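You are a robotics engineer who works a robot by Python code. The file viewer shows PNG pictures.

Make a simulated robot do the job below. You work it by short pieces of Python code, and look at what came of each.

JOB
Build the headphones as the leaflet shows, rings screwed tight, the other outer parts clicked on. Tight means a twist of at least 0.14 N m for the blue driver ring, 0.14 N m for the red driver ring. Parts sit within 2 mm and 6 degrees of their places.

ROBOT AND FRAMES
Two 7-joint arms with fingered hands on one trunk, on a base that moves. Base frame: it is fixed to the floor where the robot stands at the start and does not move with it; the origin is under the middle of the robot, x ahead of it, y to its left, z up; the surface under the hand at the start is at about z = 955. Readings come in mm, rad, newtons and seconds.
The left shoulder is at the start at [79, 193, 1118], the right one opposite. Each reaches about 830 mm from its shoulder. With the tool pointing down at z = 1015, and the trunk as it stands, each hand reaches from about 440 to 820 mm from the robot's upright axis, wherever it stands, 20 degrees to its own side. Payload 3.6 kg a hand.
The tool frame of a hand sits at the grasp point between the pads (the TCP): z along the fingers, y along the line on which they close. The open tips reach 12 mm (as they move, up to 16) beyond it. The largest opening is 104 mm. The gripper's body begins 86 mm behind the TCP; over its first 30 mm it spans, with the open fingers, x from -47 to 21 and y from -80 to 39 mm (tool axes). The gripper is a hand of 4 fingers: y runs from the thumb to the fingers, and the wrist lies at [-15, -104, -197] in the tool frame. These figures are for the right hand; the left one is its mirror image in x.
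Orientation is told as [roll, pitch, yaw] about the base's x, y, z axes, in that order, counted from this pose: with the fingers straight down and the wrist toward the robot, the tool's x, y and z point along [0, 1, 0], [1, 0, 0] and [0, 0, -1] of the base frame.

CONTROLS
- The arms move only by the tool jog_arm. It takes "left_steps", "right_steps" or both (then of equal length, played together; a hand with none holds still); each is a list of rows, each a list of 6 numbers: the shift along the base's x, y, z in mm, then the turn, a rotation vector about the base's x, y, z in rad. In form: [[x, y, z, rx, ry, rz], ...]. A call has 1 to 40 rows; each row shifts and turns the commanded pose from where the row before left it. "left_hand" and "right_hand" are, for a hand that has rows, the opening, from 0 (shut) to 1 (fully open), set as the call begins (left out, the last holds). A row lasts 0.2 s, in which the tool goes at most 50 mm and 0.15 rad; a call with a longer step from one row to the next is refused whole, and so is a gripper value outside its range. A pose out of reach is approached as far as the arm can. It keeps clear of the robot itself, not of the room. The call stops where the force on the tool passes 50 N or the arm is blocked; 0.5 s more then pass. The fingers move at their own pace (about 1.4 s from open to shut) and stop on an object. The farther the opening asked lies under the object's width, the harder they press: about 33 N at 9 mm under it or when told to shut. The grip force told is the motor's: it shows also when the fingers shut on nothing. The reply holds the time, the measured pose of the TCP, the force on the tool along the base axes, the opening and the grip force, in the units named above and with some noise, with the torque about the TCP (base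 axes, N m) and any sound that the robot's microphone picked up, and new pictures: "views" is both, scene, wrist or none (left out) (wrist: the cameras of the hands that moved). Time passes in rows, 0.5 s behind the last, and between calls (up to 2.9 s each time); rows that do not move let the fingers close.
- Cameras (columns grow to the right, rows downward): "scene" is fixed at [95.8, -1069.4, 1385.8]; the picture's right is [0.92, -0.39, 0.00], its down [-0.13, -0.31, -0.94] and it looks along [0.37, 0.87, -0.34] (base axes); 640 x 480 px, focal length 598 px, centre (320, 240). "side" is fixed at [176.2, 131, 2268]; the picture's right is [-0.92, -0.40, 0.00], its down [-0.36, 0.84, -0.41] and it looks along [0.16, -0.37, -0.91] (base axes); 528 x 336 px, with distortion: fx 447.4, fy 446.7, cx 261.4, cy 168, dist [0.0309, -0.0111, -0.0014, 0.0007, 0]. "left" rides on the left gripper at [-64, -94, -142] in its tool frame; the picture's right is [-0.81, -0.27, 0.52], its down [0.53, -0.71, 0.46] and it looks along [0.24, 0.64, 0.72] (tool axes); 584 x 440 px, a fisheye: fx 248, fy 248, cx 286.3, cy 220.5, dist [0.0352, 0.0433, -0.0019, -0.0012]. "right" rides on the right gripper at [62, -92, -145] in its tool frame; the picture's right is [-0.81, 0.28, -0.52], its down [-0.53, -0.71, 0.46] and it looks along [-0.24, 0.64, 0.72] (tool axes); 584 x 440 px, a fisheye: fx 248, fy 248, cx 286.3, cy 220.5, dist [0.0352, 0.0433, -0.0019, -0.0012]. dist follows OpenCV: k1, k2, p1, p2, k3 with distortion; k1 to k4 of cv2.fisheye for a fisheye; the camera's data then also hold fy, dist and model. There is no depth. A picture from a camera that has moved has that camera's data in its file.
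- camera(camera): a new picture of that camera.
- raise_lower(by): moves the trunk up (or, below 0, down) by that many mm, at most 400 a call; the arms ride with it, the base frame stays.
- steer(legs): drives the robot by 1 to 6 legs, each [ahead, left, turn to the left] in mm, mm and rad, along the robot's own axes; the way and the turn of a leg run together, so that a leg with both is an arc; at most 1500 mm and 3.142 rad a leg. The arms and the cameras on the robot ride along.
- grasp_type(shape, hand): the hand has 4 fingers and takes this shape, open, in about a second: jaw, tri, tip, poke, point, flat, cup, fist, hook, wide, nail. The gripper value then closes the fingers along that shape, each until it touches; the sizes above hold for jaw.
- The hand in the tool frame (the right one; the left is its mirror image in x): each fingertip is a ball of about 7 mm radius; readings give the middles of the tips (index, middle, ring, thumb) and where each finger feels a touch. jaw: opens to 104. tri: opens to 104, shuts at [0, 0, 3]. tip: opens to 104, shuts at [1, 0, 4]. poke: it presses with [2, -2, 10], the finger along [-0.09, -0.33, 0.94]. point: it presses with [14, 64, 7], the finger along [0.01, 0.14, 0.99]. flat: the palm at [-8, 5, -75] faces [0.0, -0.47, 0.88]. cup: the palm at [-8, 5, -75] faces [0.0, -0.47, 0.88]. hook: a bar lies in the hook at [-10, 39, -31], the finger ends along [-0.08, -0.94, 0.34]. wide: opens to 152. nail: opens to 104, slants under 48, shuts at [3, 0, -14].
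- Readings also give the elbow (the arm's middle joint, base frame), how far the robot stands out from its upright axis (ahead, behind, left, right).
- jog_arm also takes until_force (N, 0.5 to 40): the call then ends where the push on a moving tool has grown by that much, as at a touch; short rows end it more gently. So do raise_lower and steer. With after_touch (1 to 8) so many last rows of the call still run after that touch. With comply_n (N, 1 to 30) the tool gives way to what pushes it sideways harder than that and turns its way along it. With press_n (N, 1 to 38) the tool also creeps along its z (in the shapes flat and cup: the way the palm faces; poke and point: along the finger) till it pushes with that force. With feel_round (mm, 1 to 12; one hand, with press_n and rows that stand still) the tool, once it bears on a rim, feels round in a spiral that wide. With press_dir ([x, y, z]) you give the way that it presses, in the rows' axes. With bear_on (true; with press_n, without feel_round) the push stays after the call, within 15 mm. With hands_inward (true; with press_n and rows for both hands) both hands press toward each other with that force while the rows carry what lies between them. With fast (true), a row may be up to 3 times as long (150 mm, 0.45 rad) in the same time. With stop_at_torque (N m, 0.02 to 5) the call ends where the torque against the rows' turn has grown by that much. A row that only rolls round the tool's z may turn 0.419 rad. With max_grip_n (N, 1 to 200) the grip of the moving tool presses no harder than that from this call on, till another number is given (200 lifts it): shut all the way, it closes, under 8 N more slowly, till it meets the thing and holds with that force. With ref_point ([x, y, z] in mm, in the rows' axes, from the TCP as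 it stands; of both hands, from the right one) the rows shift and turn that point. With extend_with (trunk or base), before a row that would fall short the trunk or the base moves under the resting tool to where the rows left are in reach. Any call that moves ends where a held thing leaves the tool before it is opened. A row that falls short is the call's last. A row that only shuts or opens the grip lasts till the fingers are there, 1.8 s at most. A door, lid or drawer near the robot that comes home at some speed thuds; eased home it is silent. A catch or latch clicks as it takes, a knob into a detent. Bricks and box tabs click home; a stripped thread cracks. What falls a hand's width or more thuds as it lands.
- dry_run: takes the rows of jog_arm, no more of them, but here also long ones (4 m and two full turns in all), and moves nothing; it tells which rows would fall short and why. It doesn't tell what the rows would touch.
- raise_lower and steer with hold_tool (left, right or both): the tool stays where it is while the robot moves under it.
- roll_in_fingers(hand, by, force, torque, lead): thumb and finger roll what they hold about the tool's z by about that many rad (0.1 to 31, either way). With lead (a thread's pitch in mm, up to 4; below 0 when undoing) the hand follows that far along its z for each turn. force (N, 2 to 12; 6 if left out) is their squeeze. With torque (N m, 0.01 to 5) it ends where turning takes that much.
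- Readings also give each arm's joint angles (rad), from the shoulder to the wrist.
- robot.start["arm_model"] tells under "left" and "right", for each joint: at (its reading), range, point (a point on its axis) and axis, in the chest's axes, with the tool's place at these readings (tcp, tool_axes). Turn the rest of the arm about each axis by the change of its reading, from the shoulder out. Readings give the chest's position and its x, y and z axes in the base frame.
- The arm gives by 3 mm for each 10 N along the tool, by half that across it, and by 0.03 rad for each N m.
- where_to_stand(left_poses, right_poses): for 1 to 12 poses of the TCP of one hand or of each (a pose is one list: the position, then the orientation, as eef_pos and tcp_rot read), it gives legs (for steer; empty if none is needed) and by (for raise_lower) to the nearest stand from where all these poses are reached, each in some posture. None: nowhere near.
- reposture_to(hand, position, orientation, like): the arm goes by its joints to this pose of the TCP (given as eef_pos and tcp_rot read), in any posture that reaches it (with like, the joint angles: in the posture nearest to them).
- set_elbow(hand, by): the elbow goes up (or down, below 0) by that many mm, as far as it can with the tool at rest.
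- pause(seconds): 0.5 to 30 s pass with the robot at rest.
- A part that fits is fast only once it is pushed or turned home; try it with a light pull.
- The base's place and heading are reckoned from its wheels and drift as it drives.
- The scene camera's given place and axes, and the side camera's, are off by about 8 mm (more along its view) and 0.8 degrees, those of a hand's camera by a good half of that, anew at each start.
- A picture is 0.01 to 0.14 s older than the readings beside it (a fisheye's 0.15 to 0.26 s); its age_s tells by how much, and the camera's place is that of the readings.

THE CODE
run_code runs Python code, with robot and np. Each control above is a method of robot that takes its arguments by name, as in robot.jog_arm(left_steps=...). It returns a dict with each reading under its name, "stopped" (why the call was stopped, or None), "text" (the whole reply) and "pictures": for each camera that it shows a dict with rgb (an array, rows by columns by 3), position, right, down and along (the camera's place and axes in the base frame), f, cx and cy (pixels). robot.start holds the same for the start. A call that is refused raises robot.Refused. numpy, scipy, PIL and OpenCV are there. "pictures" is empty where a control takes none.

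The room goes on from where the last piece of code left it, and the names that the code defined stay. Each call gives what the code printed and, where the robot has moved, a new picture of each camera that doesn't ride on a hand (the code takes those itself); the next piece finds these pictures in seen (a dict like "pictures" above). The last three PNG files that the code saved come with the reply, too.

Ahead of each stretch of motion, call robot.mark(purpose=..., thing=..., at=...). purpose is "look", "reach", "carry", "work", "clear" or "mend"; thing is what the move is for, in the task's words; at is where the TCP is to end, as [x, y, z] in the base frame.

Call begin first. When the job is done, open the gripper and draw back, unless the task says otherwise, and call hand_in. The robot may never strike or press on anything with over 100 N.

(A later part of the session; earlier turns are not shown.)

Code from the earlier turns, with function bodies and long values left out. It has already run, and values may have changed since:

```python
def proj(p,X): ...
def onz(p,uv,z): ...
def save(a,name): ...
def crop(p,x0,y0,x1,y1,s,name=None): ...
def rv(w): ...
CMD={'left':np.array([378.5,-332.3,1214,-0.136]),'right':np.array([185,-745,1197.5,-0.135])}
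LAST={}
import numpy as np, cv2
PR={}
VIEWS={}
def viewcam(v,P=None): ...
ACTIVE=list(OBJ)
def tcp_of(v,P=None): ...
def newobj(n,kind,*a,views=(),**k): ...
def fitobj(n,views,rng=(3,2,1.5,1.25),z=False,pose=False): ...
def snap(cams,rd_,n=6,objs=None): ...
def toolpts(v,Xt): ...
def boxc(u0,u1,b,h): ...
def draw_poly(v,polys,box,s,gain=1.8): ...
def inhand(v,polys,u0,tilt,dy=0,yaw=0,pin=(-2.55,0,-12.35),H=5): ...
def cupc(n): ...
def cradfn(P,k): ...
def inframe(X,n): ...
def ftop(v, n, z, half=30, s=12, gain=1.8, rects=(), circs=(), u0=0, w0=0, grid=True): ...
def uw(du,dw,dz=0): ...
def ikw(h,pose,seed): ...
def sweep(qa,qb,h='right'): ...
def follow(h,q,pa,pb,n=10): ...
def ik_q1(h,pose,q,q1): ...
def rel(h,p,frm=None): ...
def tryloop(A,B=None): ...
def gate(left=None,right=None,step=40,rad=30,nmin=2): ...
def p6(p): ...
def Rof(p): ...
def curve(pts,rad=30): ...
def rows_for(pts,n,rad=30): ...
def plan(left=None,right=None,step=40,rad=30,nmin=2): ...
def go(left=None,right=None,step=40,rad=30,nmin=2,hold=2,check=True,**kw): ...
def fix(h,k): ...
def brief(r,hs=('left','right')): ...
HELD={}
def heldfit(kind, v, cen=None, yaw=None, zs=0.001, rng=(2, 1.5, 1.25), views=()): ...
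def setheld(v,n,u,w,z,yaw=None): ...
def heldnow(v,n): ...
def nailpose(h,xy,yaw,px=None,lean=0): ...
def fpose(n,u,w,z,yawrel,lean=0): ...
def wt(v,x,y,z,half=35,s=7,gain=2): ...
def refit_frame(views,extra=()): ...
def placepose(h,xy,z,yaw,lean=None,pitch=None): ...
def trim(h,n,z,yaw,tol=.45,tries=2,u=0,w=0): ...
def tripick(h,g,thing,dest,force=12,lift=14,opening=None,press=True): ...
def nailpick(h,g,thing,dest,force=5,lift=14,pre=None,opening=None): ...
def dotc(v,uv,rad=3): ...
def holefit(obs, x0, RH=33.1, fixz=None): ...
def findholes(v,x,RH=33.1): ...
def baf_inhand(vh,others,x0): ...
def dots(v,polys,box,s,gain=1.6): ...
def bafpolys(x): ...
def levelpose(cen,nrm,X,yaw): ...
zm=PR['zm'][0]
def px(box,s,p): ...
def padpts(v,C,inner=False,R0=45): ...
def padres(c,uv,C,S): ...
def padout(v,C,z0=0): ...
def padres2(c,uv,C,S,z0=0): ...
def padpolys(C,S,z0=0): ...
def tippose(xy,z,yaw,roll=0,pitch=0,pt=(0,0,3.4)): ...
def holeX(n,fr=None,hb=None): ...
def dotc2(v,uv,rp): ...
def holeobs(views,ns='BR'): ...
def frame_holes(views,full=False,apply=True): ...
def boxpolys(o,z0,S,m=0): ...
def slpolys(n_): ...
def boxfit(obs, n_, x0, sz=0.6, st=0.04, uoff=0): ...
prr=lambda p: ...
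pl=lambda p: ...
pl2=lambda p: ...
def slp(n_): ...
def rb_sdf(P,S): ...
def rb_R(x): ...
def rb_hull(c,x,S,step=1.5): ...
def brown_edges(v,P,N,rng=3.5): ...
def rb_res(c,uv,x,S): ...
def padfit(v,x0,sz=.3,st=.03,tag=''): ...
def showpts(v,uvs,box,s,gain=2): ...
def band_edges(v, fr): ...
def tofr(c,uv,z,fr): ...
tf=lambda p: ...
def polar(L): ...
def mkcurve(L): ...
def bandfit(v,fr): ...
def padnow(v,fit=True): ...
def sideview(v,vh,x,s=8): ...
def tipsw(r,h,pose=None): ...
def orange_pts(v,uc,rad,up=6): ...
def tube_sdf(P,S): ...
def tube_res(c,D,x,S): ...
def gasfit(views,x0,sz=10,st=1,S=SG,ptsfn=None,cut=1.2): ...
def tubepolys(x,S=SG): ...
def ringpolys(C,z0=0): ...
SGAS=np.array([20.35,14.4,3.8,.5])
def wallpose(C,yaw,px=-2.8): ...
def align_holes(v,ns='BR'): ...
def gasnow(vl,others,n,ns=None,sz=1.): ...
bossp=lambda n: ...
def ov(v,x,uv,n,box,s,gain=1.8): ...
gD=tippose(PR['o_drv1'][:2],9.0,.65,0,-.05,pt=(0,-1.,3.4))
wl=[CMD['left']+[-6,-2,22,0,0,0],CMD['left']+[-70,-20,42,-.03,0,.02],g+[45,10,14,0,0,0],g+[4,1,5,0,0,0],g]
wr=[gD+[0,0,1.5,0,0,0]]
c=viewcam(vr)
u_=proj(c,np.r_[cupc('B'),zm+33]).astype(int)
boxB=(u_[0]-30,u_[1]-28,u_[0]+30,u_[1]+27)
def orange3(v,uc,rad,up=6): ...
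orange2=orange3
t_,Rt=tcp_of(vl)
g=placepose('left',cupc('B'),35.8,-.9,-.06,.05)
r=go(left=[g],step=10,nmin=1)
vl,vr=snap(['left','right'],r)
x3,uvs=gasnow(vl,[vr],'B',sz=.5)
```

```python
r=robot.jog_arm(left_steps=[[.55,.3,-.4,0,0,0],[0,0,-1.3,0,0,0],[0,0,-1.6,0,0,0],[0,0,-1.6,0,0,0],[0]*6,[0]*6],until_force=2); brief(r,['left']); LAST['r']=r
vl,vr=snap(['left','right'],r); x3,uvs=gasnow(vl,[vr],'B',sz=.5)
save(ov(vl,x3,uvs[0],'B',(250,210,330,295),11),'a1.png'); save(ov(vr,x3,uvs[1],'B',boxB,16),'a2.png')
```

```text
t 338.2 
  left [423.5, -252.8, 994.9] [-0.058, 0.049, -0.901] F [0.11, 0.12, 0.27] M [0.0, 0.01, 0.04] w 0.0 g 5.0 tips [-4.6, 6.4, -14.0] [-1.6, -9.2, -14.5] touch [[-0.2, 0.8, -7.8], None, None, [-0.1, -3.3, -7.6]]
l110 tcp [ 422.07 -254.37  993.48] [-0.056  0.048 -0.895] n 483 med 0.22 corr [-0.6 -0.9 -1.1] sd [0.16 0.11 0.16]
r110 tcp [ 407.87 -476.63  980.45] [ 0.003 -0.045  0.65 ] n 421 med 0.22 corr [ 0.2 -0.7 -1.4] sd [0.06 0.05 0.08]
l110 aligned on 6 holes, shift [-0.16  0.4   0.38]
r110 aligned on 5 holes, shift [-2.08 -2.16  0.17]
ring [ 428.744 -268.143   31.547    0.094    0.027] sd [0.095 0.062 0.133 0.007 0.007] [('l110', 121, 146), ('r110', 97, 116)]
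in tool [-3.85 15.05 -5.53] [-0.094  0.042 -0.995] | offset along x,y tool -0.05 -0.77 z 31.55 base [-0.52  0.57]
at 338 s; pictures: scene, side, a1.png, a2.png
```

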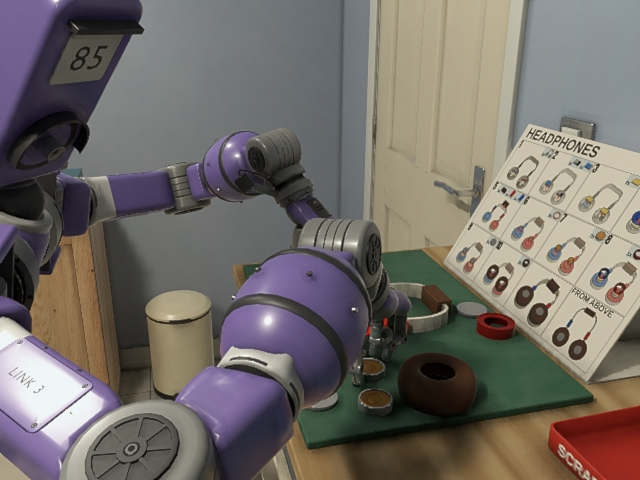

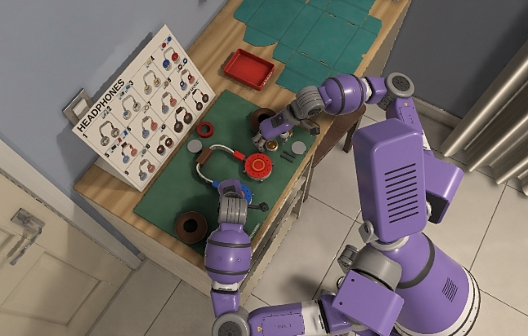

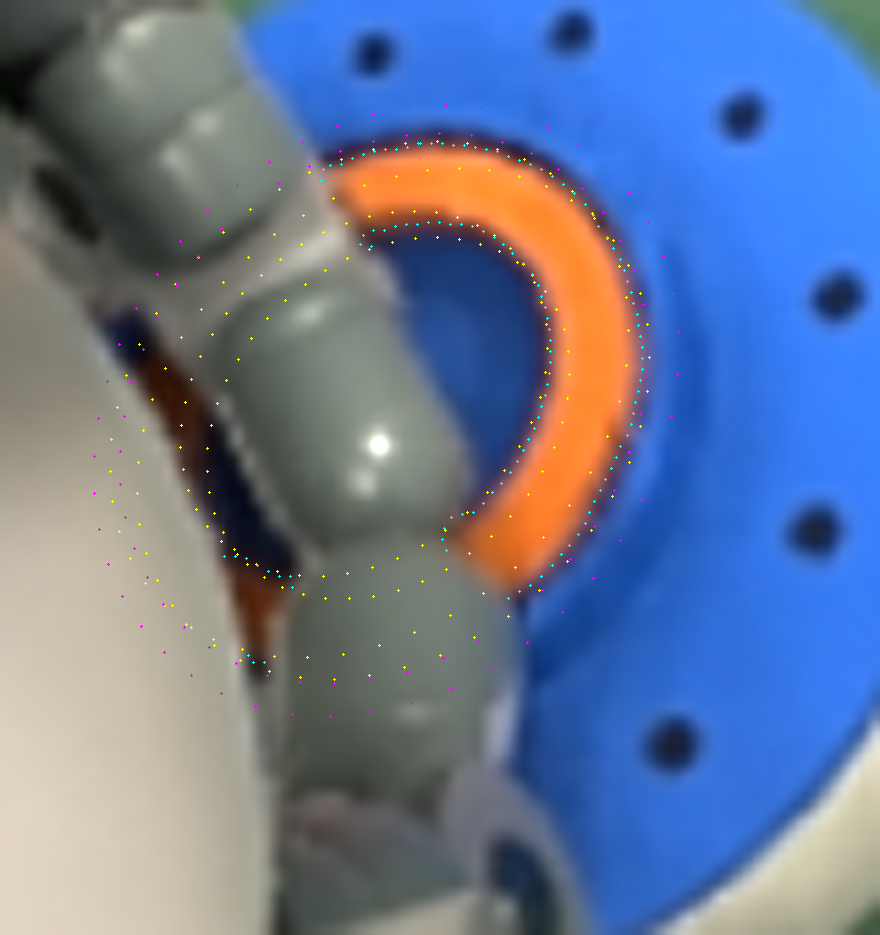

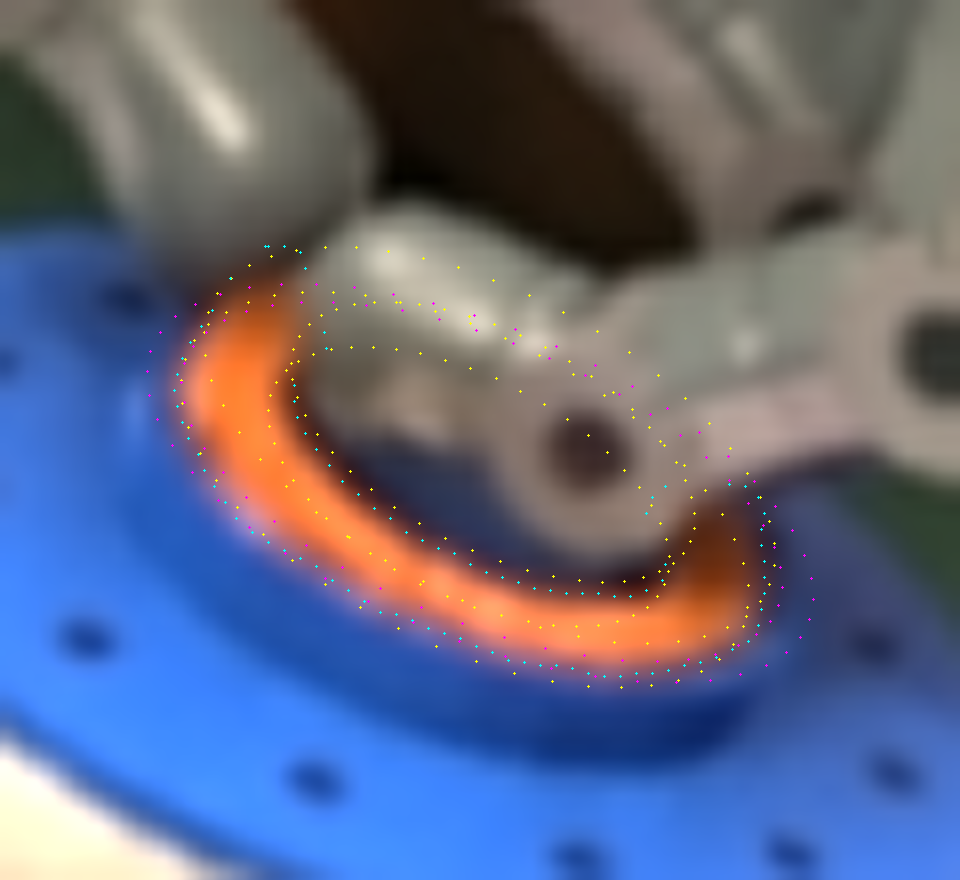

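```python
robot.mark(purpose="clear",thing="gasket",at=[434.,-104.,1015.])
r=robot.jog_arm(left_steps=[[.2,-.3,-.6,0,0,0],[0]*6]); 
r=robot.jog_arm(left_steps=[[0]*6]*2,left_hand=.1,max_grip_n=10); brief(r,['left'])
CMD['left']=np.r_[tcp_of(vl)[0]+[.2,-.3,-.6],-.9,-.06,.05]
hl=p6([434,-108,zm+52,-1.55,0,-.05])
wl=[CMD['left']+[0,2,22,0,0,0],p6([426,-195,zm+60,-1.15,-.03,0]),hl]
vr,=snap(['right'],r); fitobj('drv1',[vr]); t_,Rt=tcp_of(vr); print('driver in tool',Rt.T@(np.r_[PR['o_drv1'],zm+9]-t_))
gD=tippose(PR['o_drv1'][:2],9.0,.65,0,-.05,pt=(0,-1.,3.4)); fix('right',vr); print(gD-CMD['right'])
r=go(left=wl,right=[gD],step=30,hold=0)
r=robot.grasp_type(shape='tri',hand='left')
robot.mark(purpose="reach",thing="driver",at=[float(x) for x in gD[:3]])
r=robot.jog_arm(right_steps=[[0]*6]*2,right_hand=0,max_grip_n=9); brief(r,['right']); LAST['r']=r
ACTIVE.remove('drv1')
vl,vr=snap(['left','right'],r); print(r['right_fingertips'])
crop(vl['pic'],0,0,584,440,2,'a_left.png'); crop(vr['pic'],220,200,380,350,6,'a_right.png'); crop(vr['pic'],*boxB,12,'a1.png')
```

```text
t 340.1 
  left [423.5, -252.8, 995.0] [-0.058, 0.049, -0.901] F [0.02, 0.12, -0.13] M [0.0, -0.02, 0.01] w 11.1 g 0.1 tips [-2.4, 12.9, -13.1] [-3.4, -14.2, -14.8] touch None
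r111 tcp [ 407.88 -476.74  980.56] [ 0.008 -0.044  0.65 ] n 447 med 0.19 corr [ 0.3 -0.8 -1.2] sd [0.03 0.05 0.07]
drv1 [ 405.864 -477.225] z [0.] sd [0.071 0.099] n 47 med 0.1
driver in tool [ 0.799 -2.087  4.161]
[-1.357  0.012 -0.797  0.     0.     0.   ]
t 342.9 
  left [436.1, -106.2, 1020.3] [-0.003, -0.054, -1.548] F [0.2, -0.4, 0.5] M [-0.01, -0.03, 0.0] w 11.4 g 0.0 tips [-2.4, 12.9, -13.1] [-3.4, -14.2, -14.8] touch None
  right [406.3, -475.2, 980.7] [0.001, -0.045, 0.649] F [0.1, 0.1, 0.6] M [-0.01, 0.02, 0.01] w 50.4 g 0.1 tips [8.6, 32.9, 4.5] [-0.3, -34.9, 2.0] touch None
t 345.6 
  right [406.3, -475.3, 980.5] [0.001, -0.045, 0.649] F [0.14, 0.24, 0.15] M [-0.04, 0.0, -0.02] w 34.4 g 8.6 tips [8.8, 23.0, 3.3] [-0.1, -24.6, 2.6] touch [[6.8, 17.7, 3.8], [-6.6, 18.8, 2.9], None, [-0.2, -19.9, 2.6]]
l112 tcp [ 433.24 -109.36 1020.59] [-0.002 -0.046 -1.549] n 347 med 0.11 corr [ 0.3 -2.3  0.4] sd [0.13 0.29 0.44]
r112 tcp [ 406.31 -477.08  979.23] [ 0.003 -0.045  0.65 ] n 393 med 0.2 corr [0.3 0.  0. ] sd [0.06 0.06 0.08]
[[8.8, 23.0, 3.3], [-9.2, 23.8, 3.2], [-25.6, -7.1, -61.7], [-0.1, -24.6, 2.6]]
at 346 s; pictures: scene, side, a_left.png, a_right.png, a1.png
```

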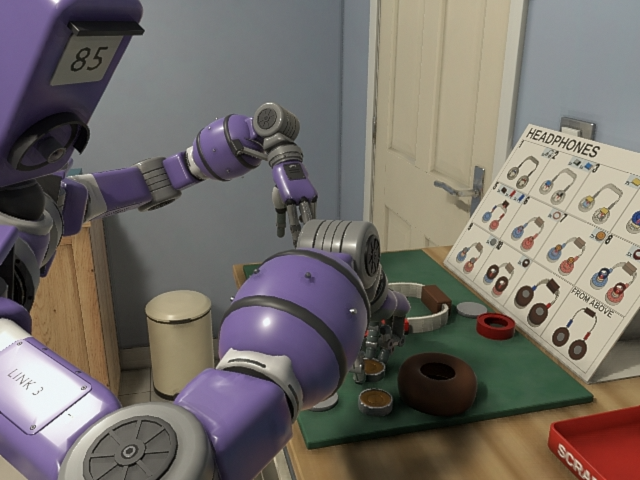

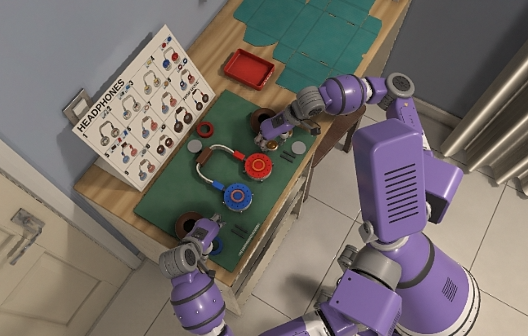

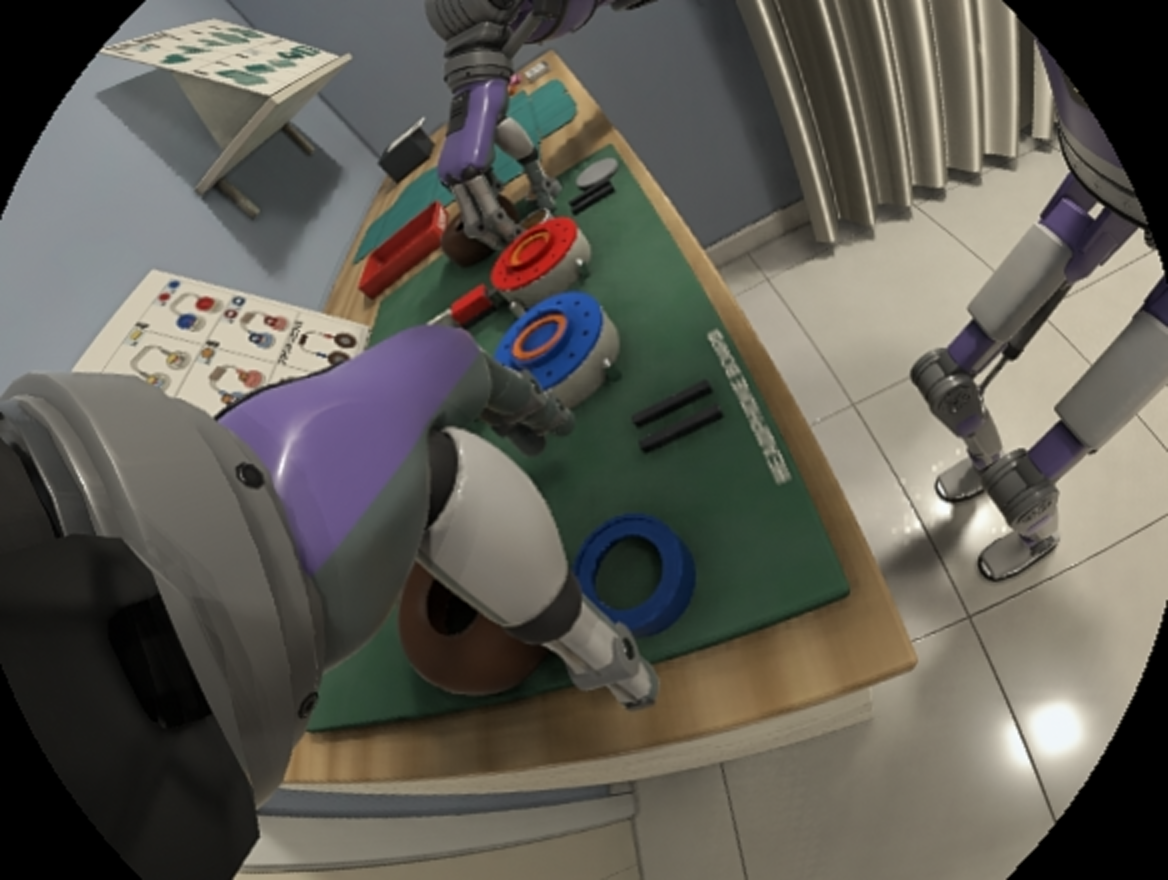

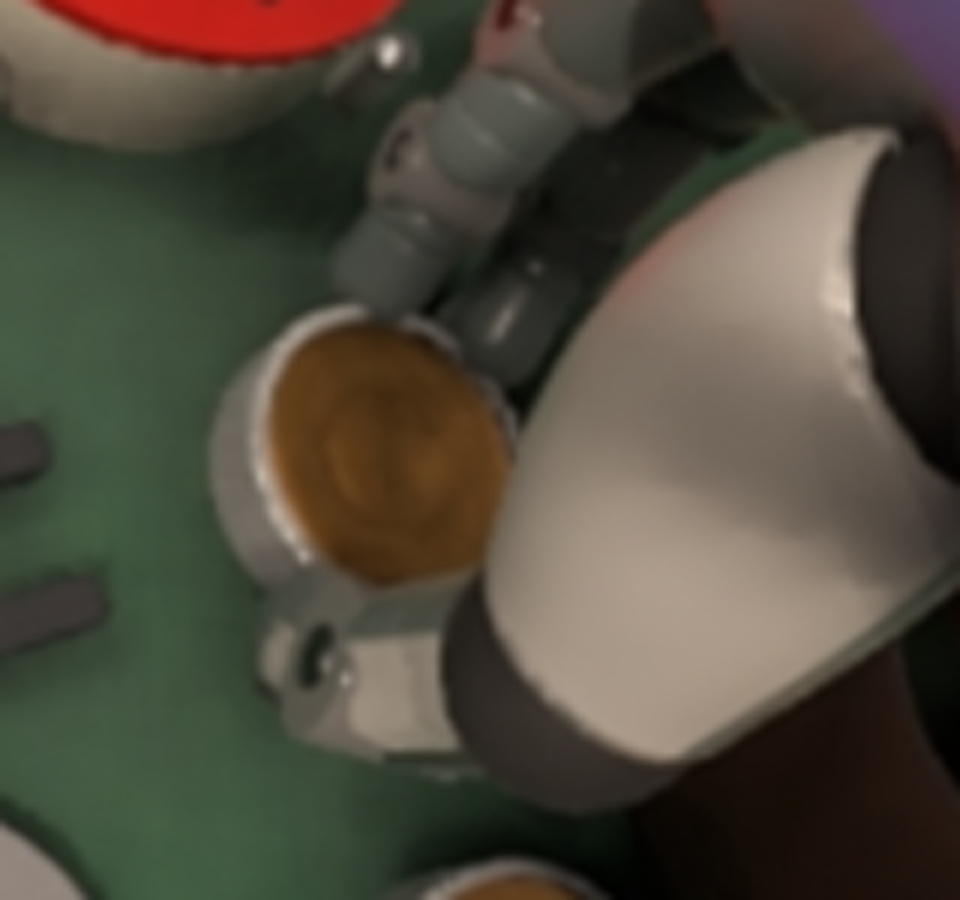

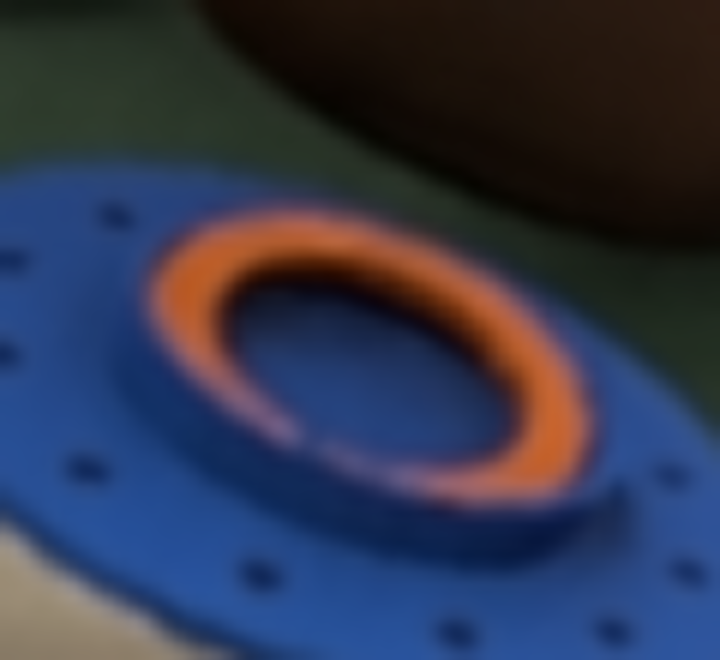

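```python
vs,vd=snap(['scene','side'],r)
import copy
p_l,p_r=PR['n_'+vl['id']].copy(),PR['n_'+vr['id']].copy()
t_,Rt=tcp_of(vr); TD=(t_.copy(),Rt.copy()); TL=tcp_of(vl)
n=heldfit('drv',vr,Rt.T@(np.r_[PR['o_drv1'],zm]-t_),None)
for v in (vl,vr): align_holes(v,'B')
xg,uvs=gasfit([vl,vr],np.r_[cupc('B'),29.5,.15,0.],sz=2,S=SGAS,ptsfn=orange3,cut=.7)
nn=rv([xg[3],xg[4],0])[:,2]; print('offset',xg[:2]-cupc('B'),'tilt',np.arccos(nn[2]),'high side dir',np.arctan2(-nn[1],-nn[0]))
u_=proj(viewcam(vl),np.r_[cupc('B'),zm+33]).astype(int); boxL=(u_[0]-28,u_[1]-26,u_[0]+28,u_[1]+26)
save(ov(vl,xg,uvs[0],'B',boxL,17,1.5),'a1.png'); save(ov(vr,xg,uvs[1],'B',boxB,16),'a2.png')
PR['n_'+vl['id']],PR['n_'+vr['id']]=p_l,p_r
```

```text
held_r112 [ 406.153 -477.494] z [0.] sd [0.093 0.151] n 32 med 0.14
in hand [-0.27 -0.91 11.88] None
l112 aligned on 5 holes, shift [-0.82  1.2   0.06]
r112 aligned on 8 holes, shift [-3.53 -3.96  0.28]
ring [ 428.766 -275.153   47.302   -0.406   -0.796] sd [0.243 0.281 0.209 0.01  0.032] [('l112', 22, 181), ('r112', 15, 133)]
offset [-0.503 -6.439] tilt 0.8934059236821085 high side dir -0.47136609373572574
at 346 s; pictures: a1.png, a2.png
```

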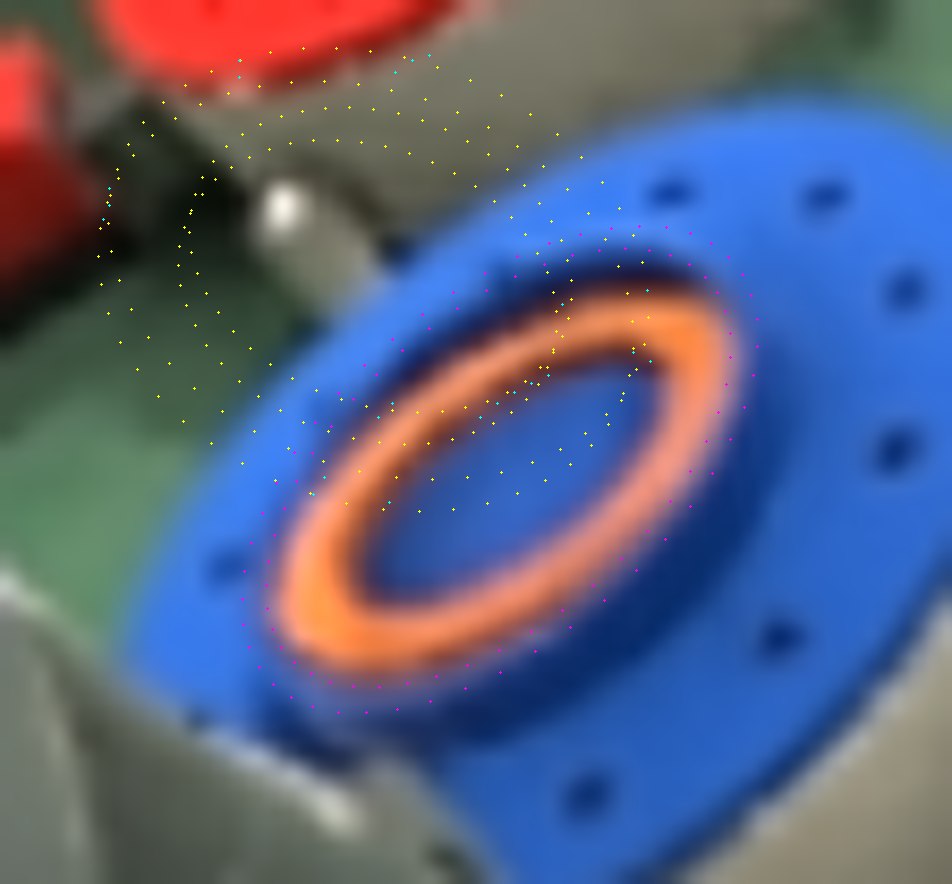

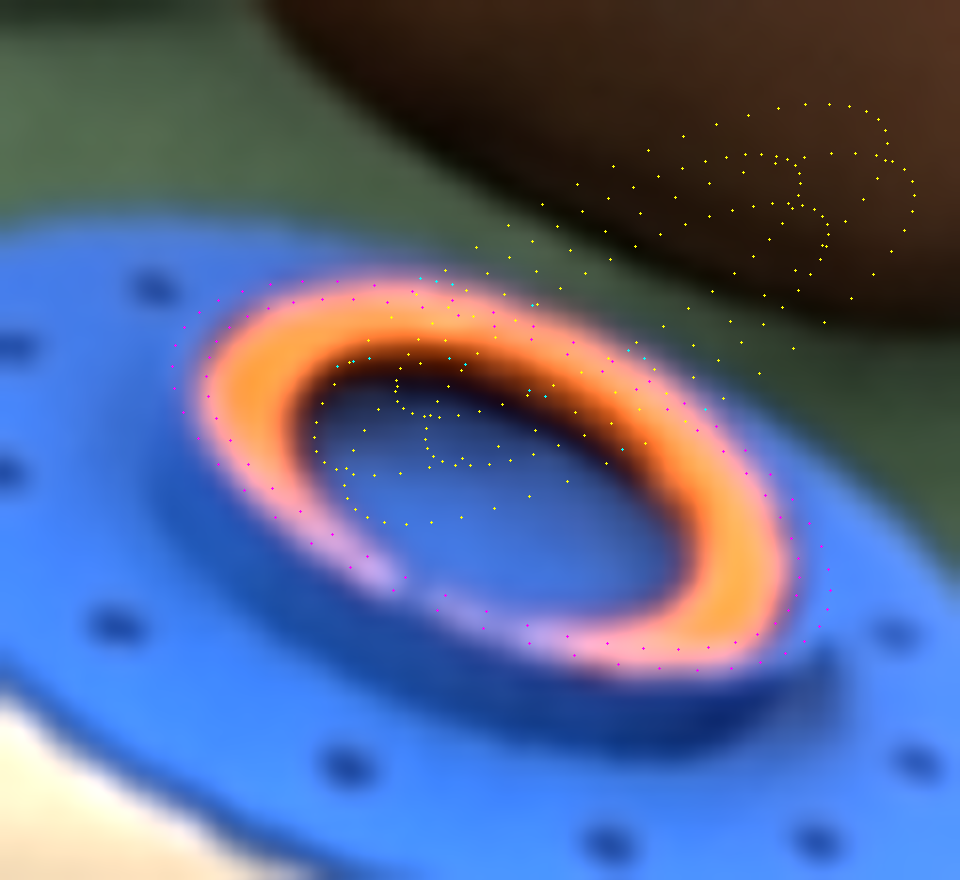

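```python
def near_boss(n,fn):
    def f(v,uc,rad):
        P=fn(v,uc,rad); c=viewcam(v); return P[[np.linalg.norm(onz(c,q,zm+33)[:2]-cupc(n))<27 for q in P]] if len(P) else P
    return f
for v in (vl,vr): align_holes(v,'B')
xg,uvs=gasfit([vl,vr],np.r_[cupc('B'),29.5,.15,0.],sz=1,S=SGAS,ptsfn=near_boss('B',orange3),cut=.7)
nn=rv([xg[3],xg[4],0])[:,2]; print('offset',xg[:2]-cupc('B'),'tilt',np.arccos(nn[2]),'high side dir',np.arctan2(-nn[1],-nn[0]))
save(ov(vl,xg,uvs[0],'B',boxL,17,1.5),'a1.png'); save(ov(vr,xg,uvs[1],'B',boxB,16),'a2.png')
PR['n_'+vl['id']],PR['n_'+vr['id']]=p_l,p_r
```

```text
l112 aligned on 5 holes, shift [-0.82  1.2   0.06]
r112 aligned on 8 holes, shift [-3.53 -3.96  0.28]
ring [ 429.439 -268.321   29.275    0.148   -0.035] sd [0.09  0.119 0.138 0.005 0.011] [('l112', 93, 103), ('r112', 92, 108)]
offset [0.17  0.394] tilt 0.15251369727493738 high side dir 1.3387670855131966
at 346 s; pictures: a1.png, a2.png
```

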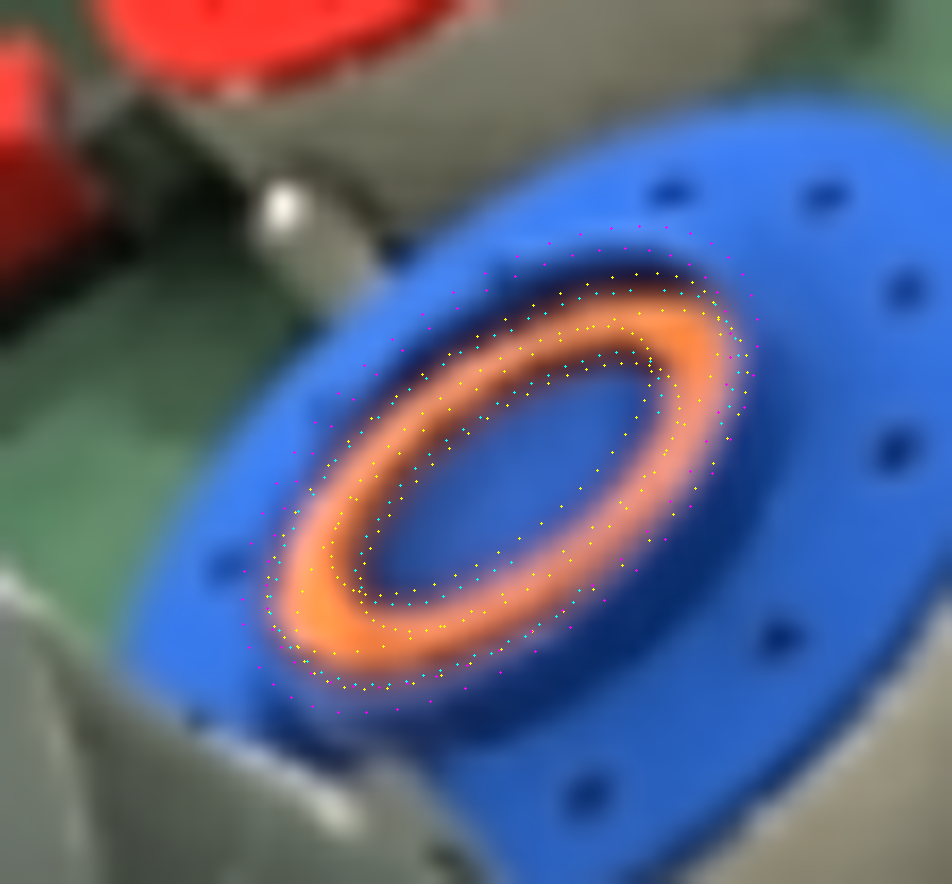

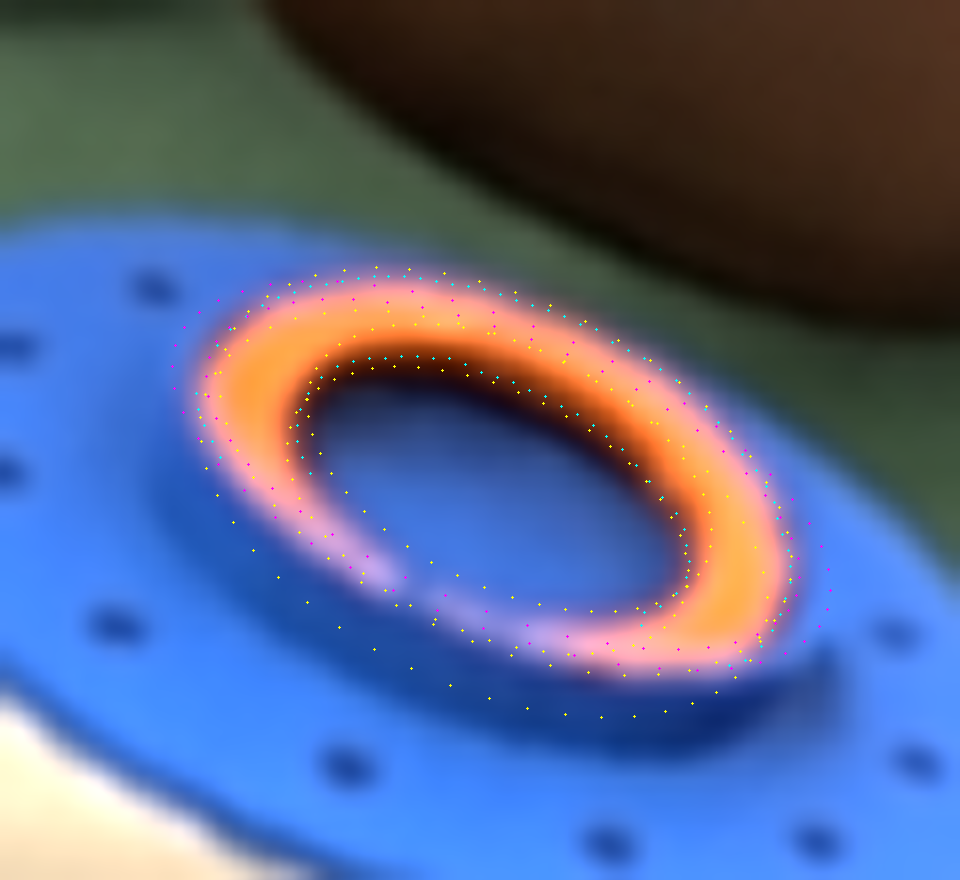

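```python
fix('left',vl); CMD['left'][1]+=1; CMD['left'][4:]=[0,-.05]
dG=np.array([np.cos(1.42),np.sin(1.42)])
def thumbpose(R_,z): return tippose(cupc('B')+R_*dG,z,-1.6,0,-.02,pt=(-.3,-38.5,2.5))
g=thumbpose(30,40.6); print(g)
robot.mark(purpose="mend",thing="gasket",at=[float(x) for x in g[:3]])
r=go(left=[g+[1,60,22,.02,0,0],g+[0,8,8,0,0,0],g],step=28,left_hand=.6)
vl,vr=snap(['left','right'],r); align_holes(vl,'BR'); t_,Rt=tcp_of(vl); T=t_+Rt@r['left_fingertips'][3]
print('thumb',T[:2]-cupc('B'),np.linalg.norm(T[:2]-cupc('B')),T[2]-zm)
crop(vl['pic'],230,220,400,390,6,'a_left.png'); crop(vr['pic'],boxB[0]-10,boxB[1]-20,boxB[2]+10,boxB[3],12,'a1.png')
```

```text
[ 432.953 -277.49  1011.188   -1.6      0.      -0.02 ]
t 347.9 
  left [436.9, -274.8, 1010.5] [-0.001, -0.018, -1.596] F [0.3, -0.62, -0.31] M [0.0, 0.0, 0.01] w 63.4 g 0.0 tips [-8.0, 38.6, 5.1] [-0.1, -39.0, 3.2] touch None
l114 tcp [ 434.97 -276.4  1009.71] [-0.004 -0.016 -1.597] n 278 med 0.16 corr [ 0.  -0.5 -0.7] sd [0.12 0.13 0.17]
r114 tcp [ 406.27 -477.06  979.12] [ 0.003 -0.044  0.65 ] n 374 med 0.19 corr [ 0.4  0.  -0.1] sd [0.07 0.06 0.08]
l114 aligned on 13 holes, shift [-0.38 -0.67  0.3 ]
thumb [ 6.072 30.631] 31.22717081786491 38.83650316481601
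at 348 s; pictures: scene, side, a_left.png, a1.png
```

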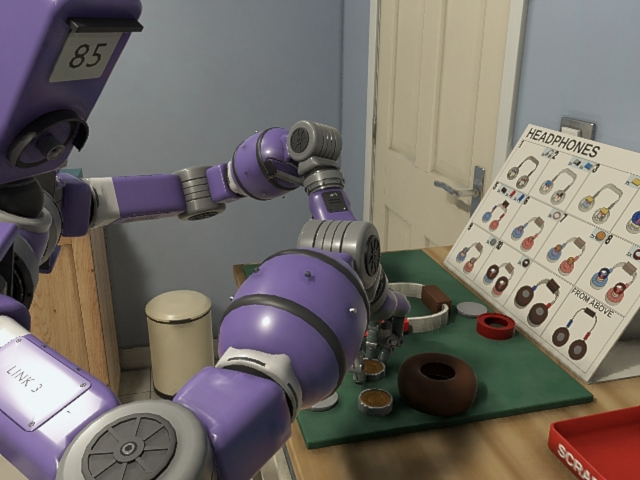

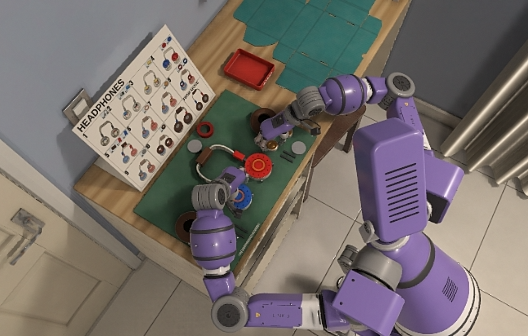

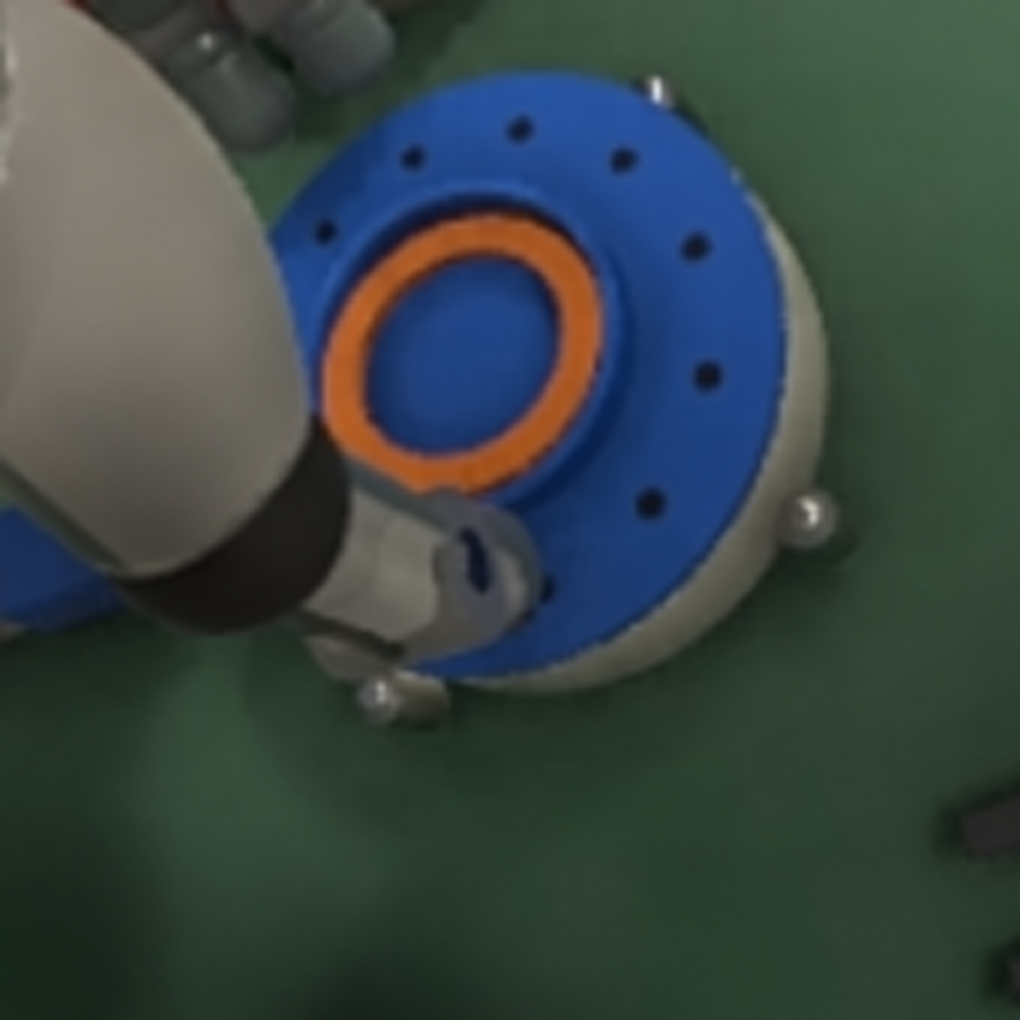

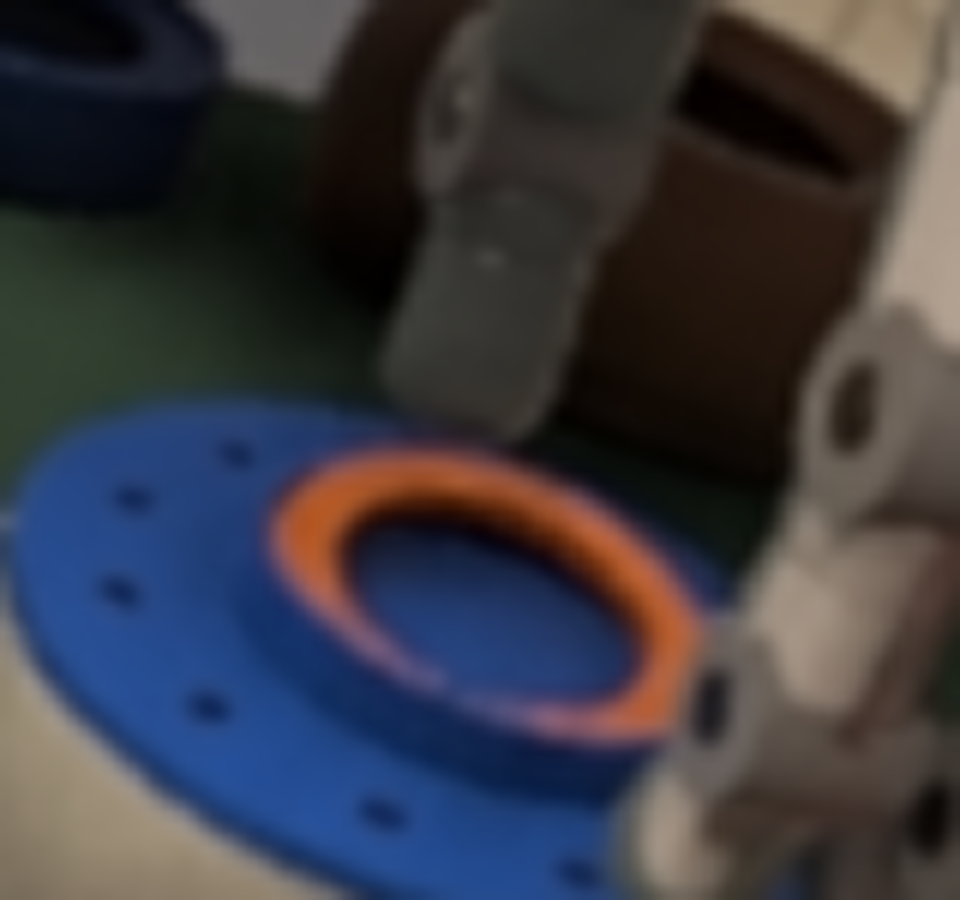

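```python
e=T[:2]-cupc('B'); d=-e/np.linalg.norm(e)
r=robot.jog_arm(left_steps=[[float(d[0]*3),float(d[1]*3),1.1,0,0,0]]+[[float(d[0]*1.8),float(d[1]*1.8),0,0,0,0]]*2+[[0]*6]*2,until_force=2.5); brief(r,['left']); LAST['r']=r
vl,vr=snap(['left','right'],r); align_holes(vl,'BR'); t_,Rt=tcp_of(vl); T=t_+Rt@r['left_fingertips'][3]
print('thumb',T[:2]-cupc('B'),np.linalg.norm(T[:2]-cupc('B')),T[2]-zm)
crop(vl['pic'],230,220,400,390,6,'a_left.png'); crop(vr['pic'],boxB[0]-10,boxB[1]-20,boxB[2]+10,boxB[3],12,'a1.png')
```

```text
t 349.1 
  left [435.2, -281.4, 1011.3] [-0.001, -0.018, -1.598] F [0.1, 0.34, 0.38] M [0.03, -0.01, -0.02] w 63.4 g 0.1 tips [-8.0, 38.6, 5.1] [-0.1, -39.0, 3.2] touch None
l115 tcp [ 432.79 -283.12 1010.26] [-0.002 -0.018 -1.597] n 265 med 0.14 corr [ 0.3  0.5 -0.3] sd [0.12 0.13 0.17]
r115 tcp [ 406.28 -477.14  979.31] [ 0.003 -0.045  0.65 ] n 367 med 0.2 corr [ 0.4 -0.1 -0. ] sd [0.07 0.06 0.08]
l115 aligned on 13 holes, shift [-0.3  -0.48  0.64]
thumb [ 3.952 24.119] 24.440228518853502 39.696857805061995
at 349 s; pictures: scene, side, a_left.png, a1.png
```

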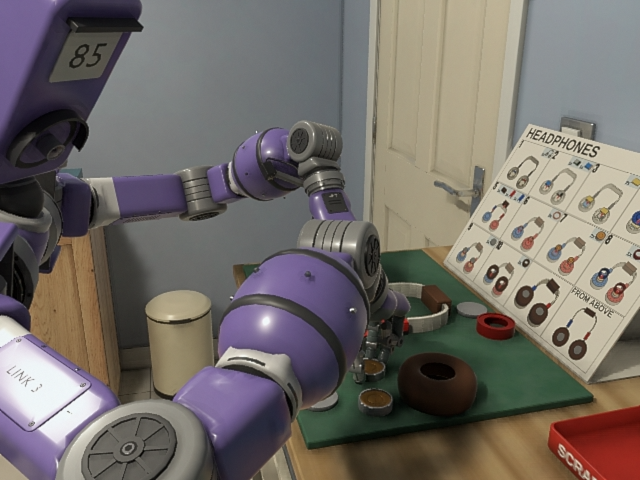

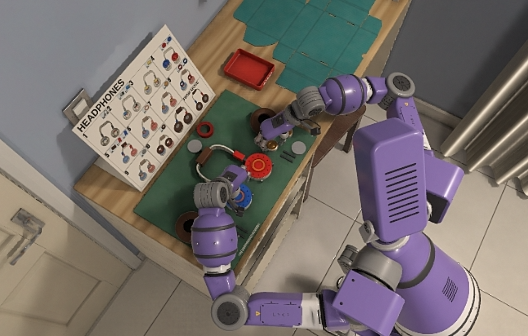

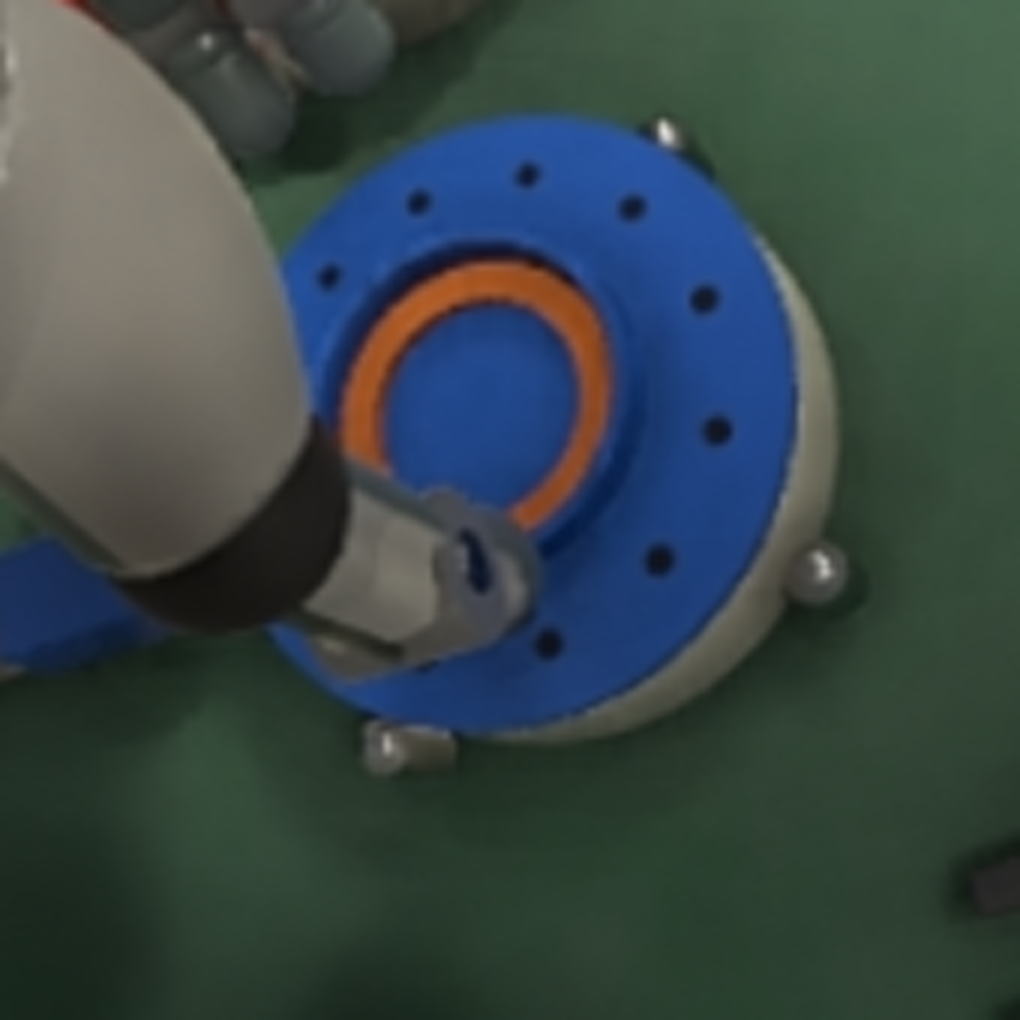

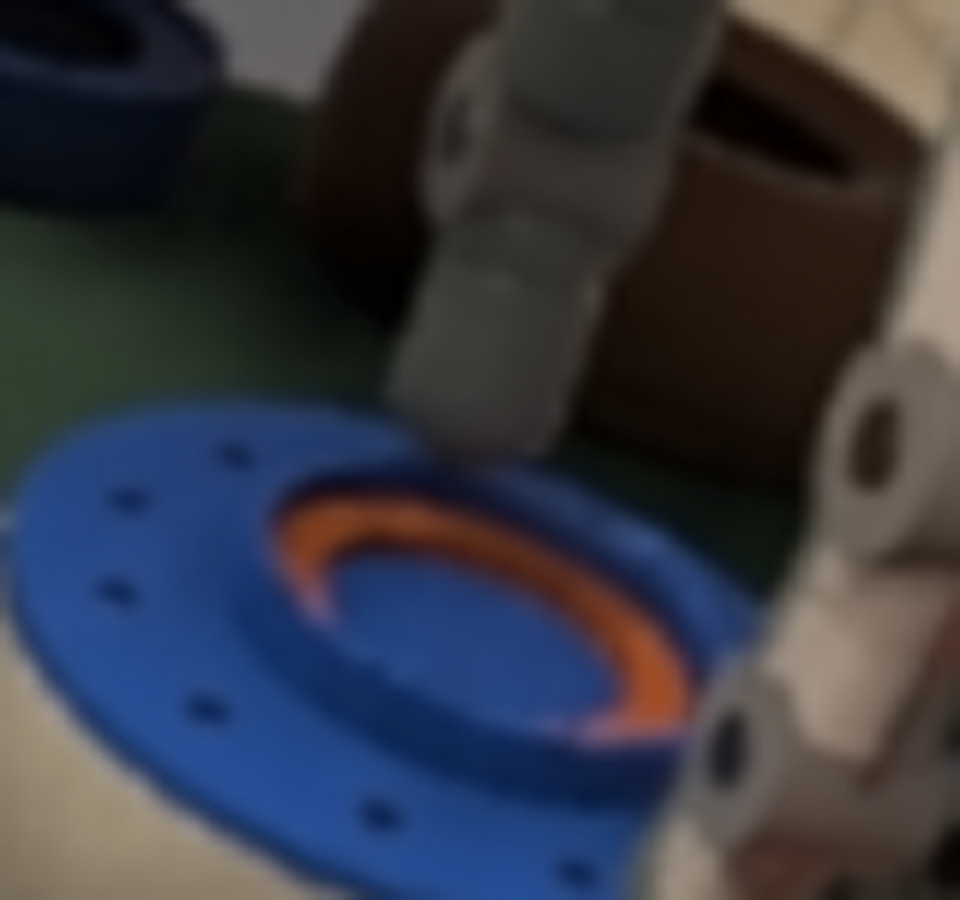

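```python
v112=VIEWS['l112']; newobj('ringB2','ring',433,-105,views=[v112,VIEWS['r106'],VIEWS['r112']]); fitobj('ringB2',[v112],rng=(6,4,3,2,1.25)); oRB=PR['o_ringB2'][:2].copy()
if 'ringB2' not in ACTIVE: ACTIVE.append('ringB2')
save(dots(v112,ringpolys(oRB),(275,245,360,330),10),'a1.png')
fix('left',vl); CMD['left'][4:]=[0,-.02]; fix('right',vr)
gRB=tippose(oRB,10.5,-1.55,0,-.05,pt=(0,-1,3.4))
wl=[CMD['left']+[0,8,16,0,0,0],p6([434,-190,zm+66,-1.57,0,-.04]),gRB+[0,-6,42,0,0,0],gRB+[0,0,26,0,0,0]]
g=placepose('right',cupc('R'),36,.65)
wr=[CMD['right']+[0,2,24,0,0,0],CMD['right']+[3,35,44,0,0,0],g+[0,-6,7,0,0,0],g]
print(gate(left=wl,right=wr,step=24))
robot.mark(purpose="carry",thing="driver",at=[float(x) for x in g[:3]])
r=go(left=wl,right=wr,step=24,left_hand=.64)
vl,vr=snap(['left','right'],r); frame_holes([vr]); heldnow(vr,'R')
crop(vr['pic'],200,200,380,370,6,'a_right.png'); crop(vl['pic'],0,0,584,440,2,'a_left.png')
```

```text
ringB2 [ 433.279 -106.433] z [0.] sd [0.085 0.086] n 125 med 0.23
True
t 351.8 
  left [435.7, -103.3, 1006.5] [-0.001, -0.045, -1.555] F [-0.33, -0.02, 0.1] M [0.03, 0.04, 0.03] w 66.5 g 0.1 tips [-8.0, 40.3, 3.3] [0.5, -41.6, 2.6] touch None
  right [413.9, -384.7, 1017.7] [0.001, -0.045, 0.649] F [-0.04, 0.22, 0.06] M [0.02, 0.02, -0.01] w 31.3 g 9.1 tips [10.2, 21.6, 3.5] [-0.4, -24.9, 3.2] touch [[8.5, 17.0, 4.1], [-7.0, 18.9, 3.3], None, [-1.3, -20.4, 2.9]]
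l116 tcp [ 432.43 -107.49 1007.13] [-0.    -0.043 -1.558] n 471 med 0.16 corr [-0.9 -2.4  1.1] sd [0.09 0.15 0.23]
r116 tcp [ 413.93 -387.4  1018.53] [ 0.    -0.043  0.651] n 259 med 0.22 corr [-0.6 -1.   0.6] sd [0.31 0.18 0.22]
frame [ 422.119 -328.309   -0.133]  {'r116B': 10, 'r116R': 6} med px 0.2
part at u,w [-0.39 -0.04] z 39.3 yaw None
at 352 s; pictures: scene, side, a1.png, a_right.png, a_left.png
```

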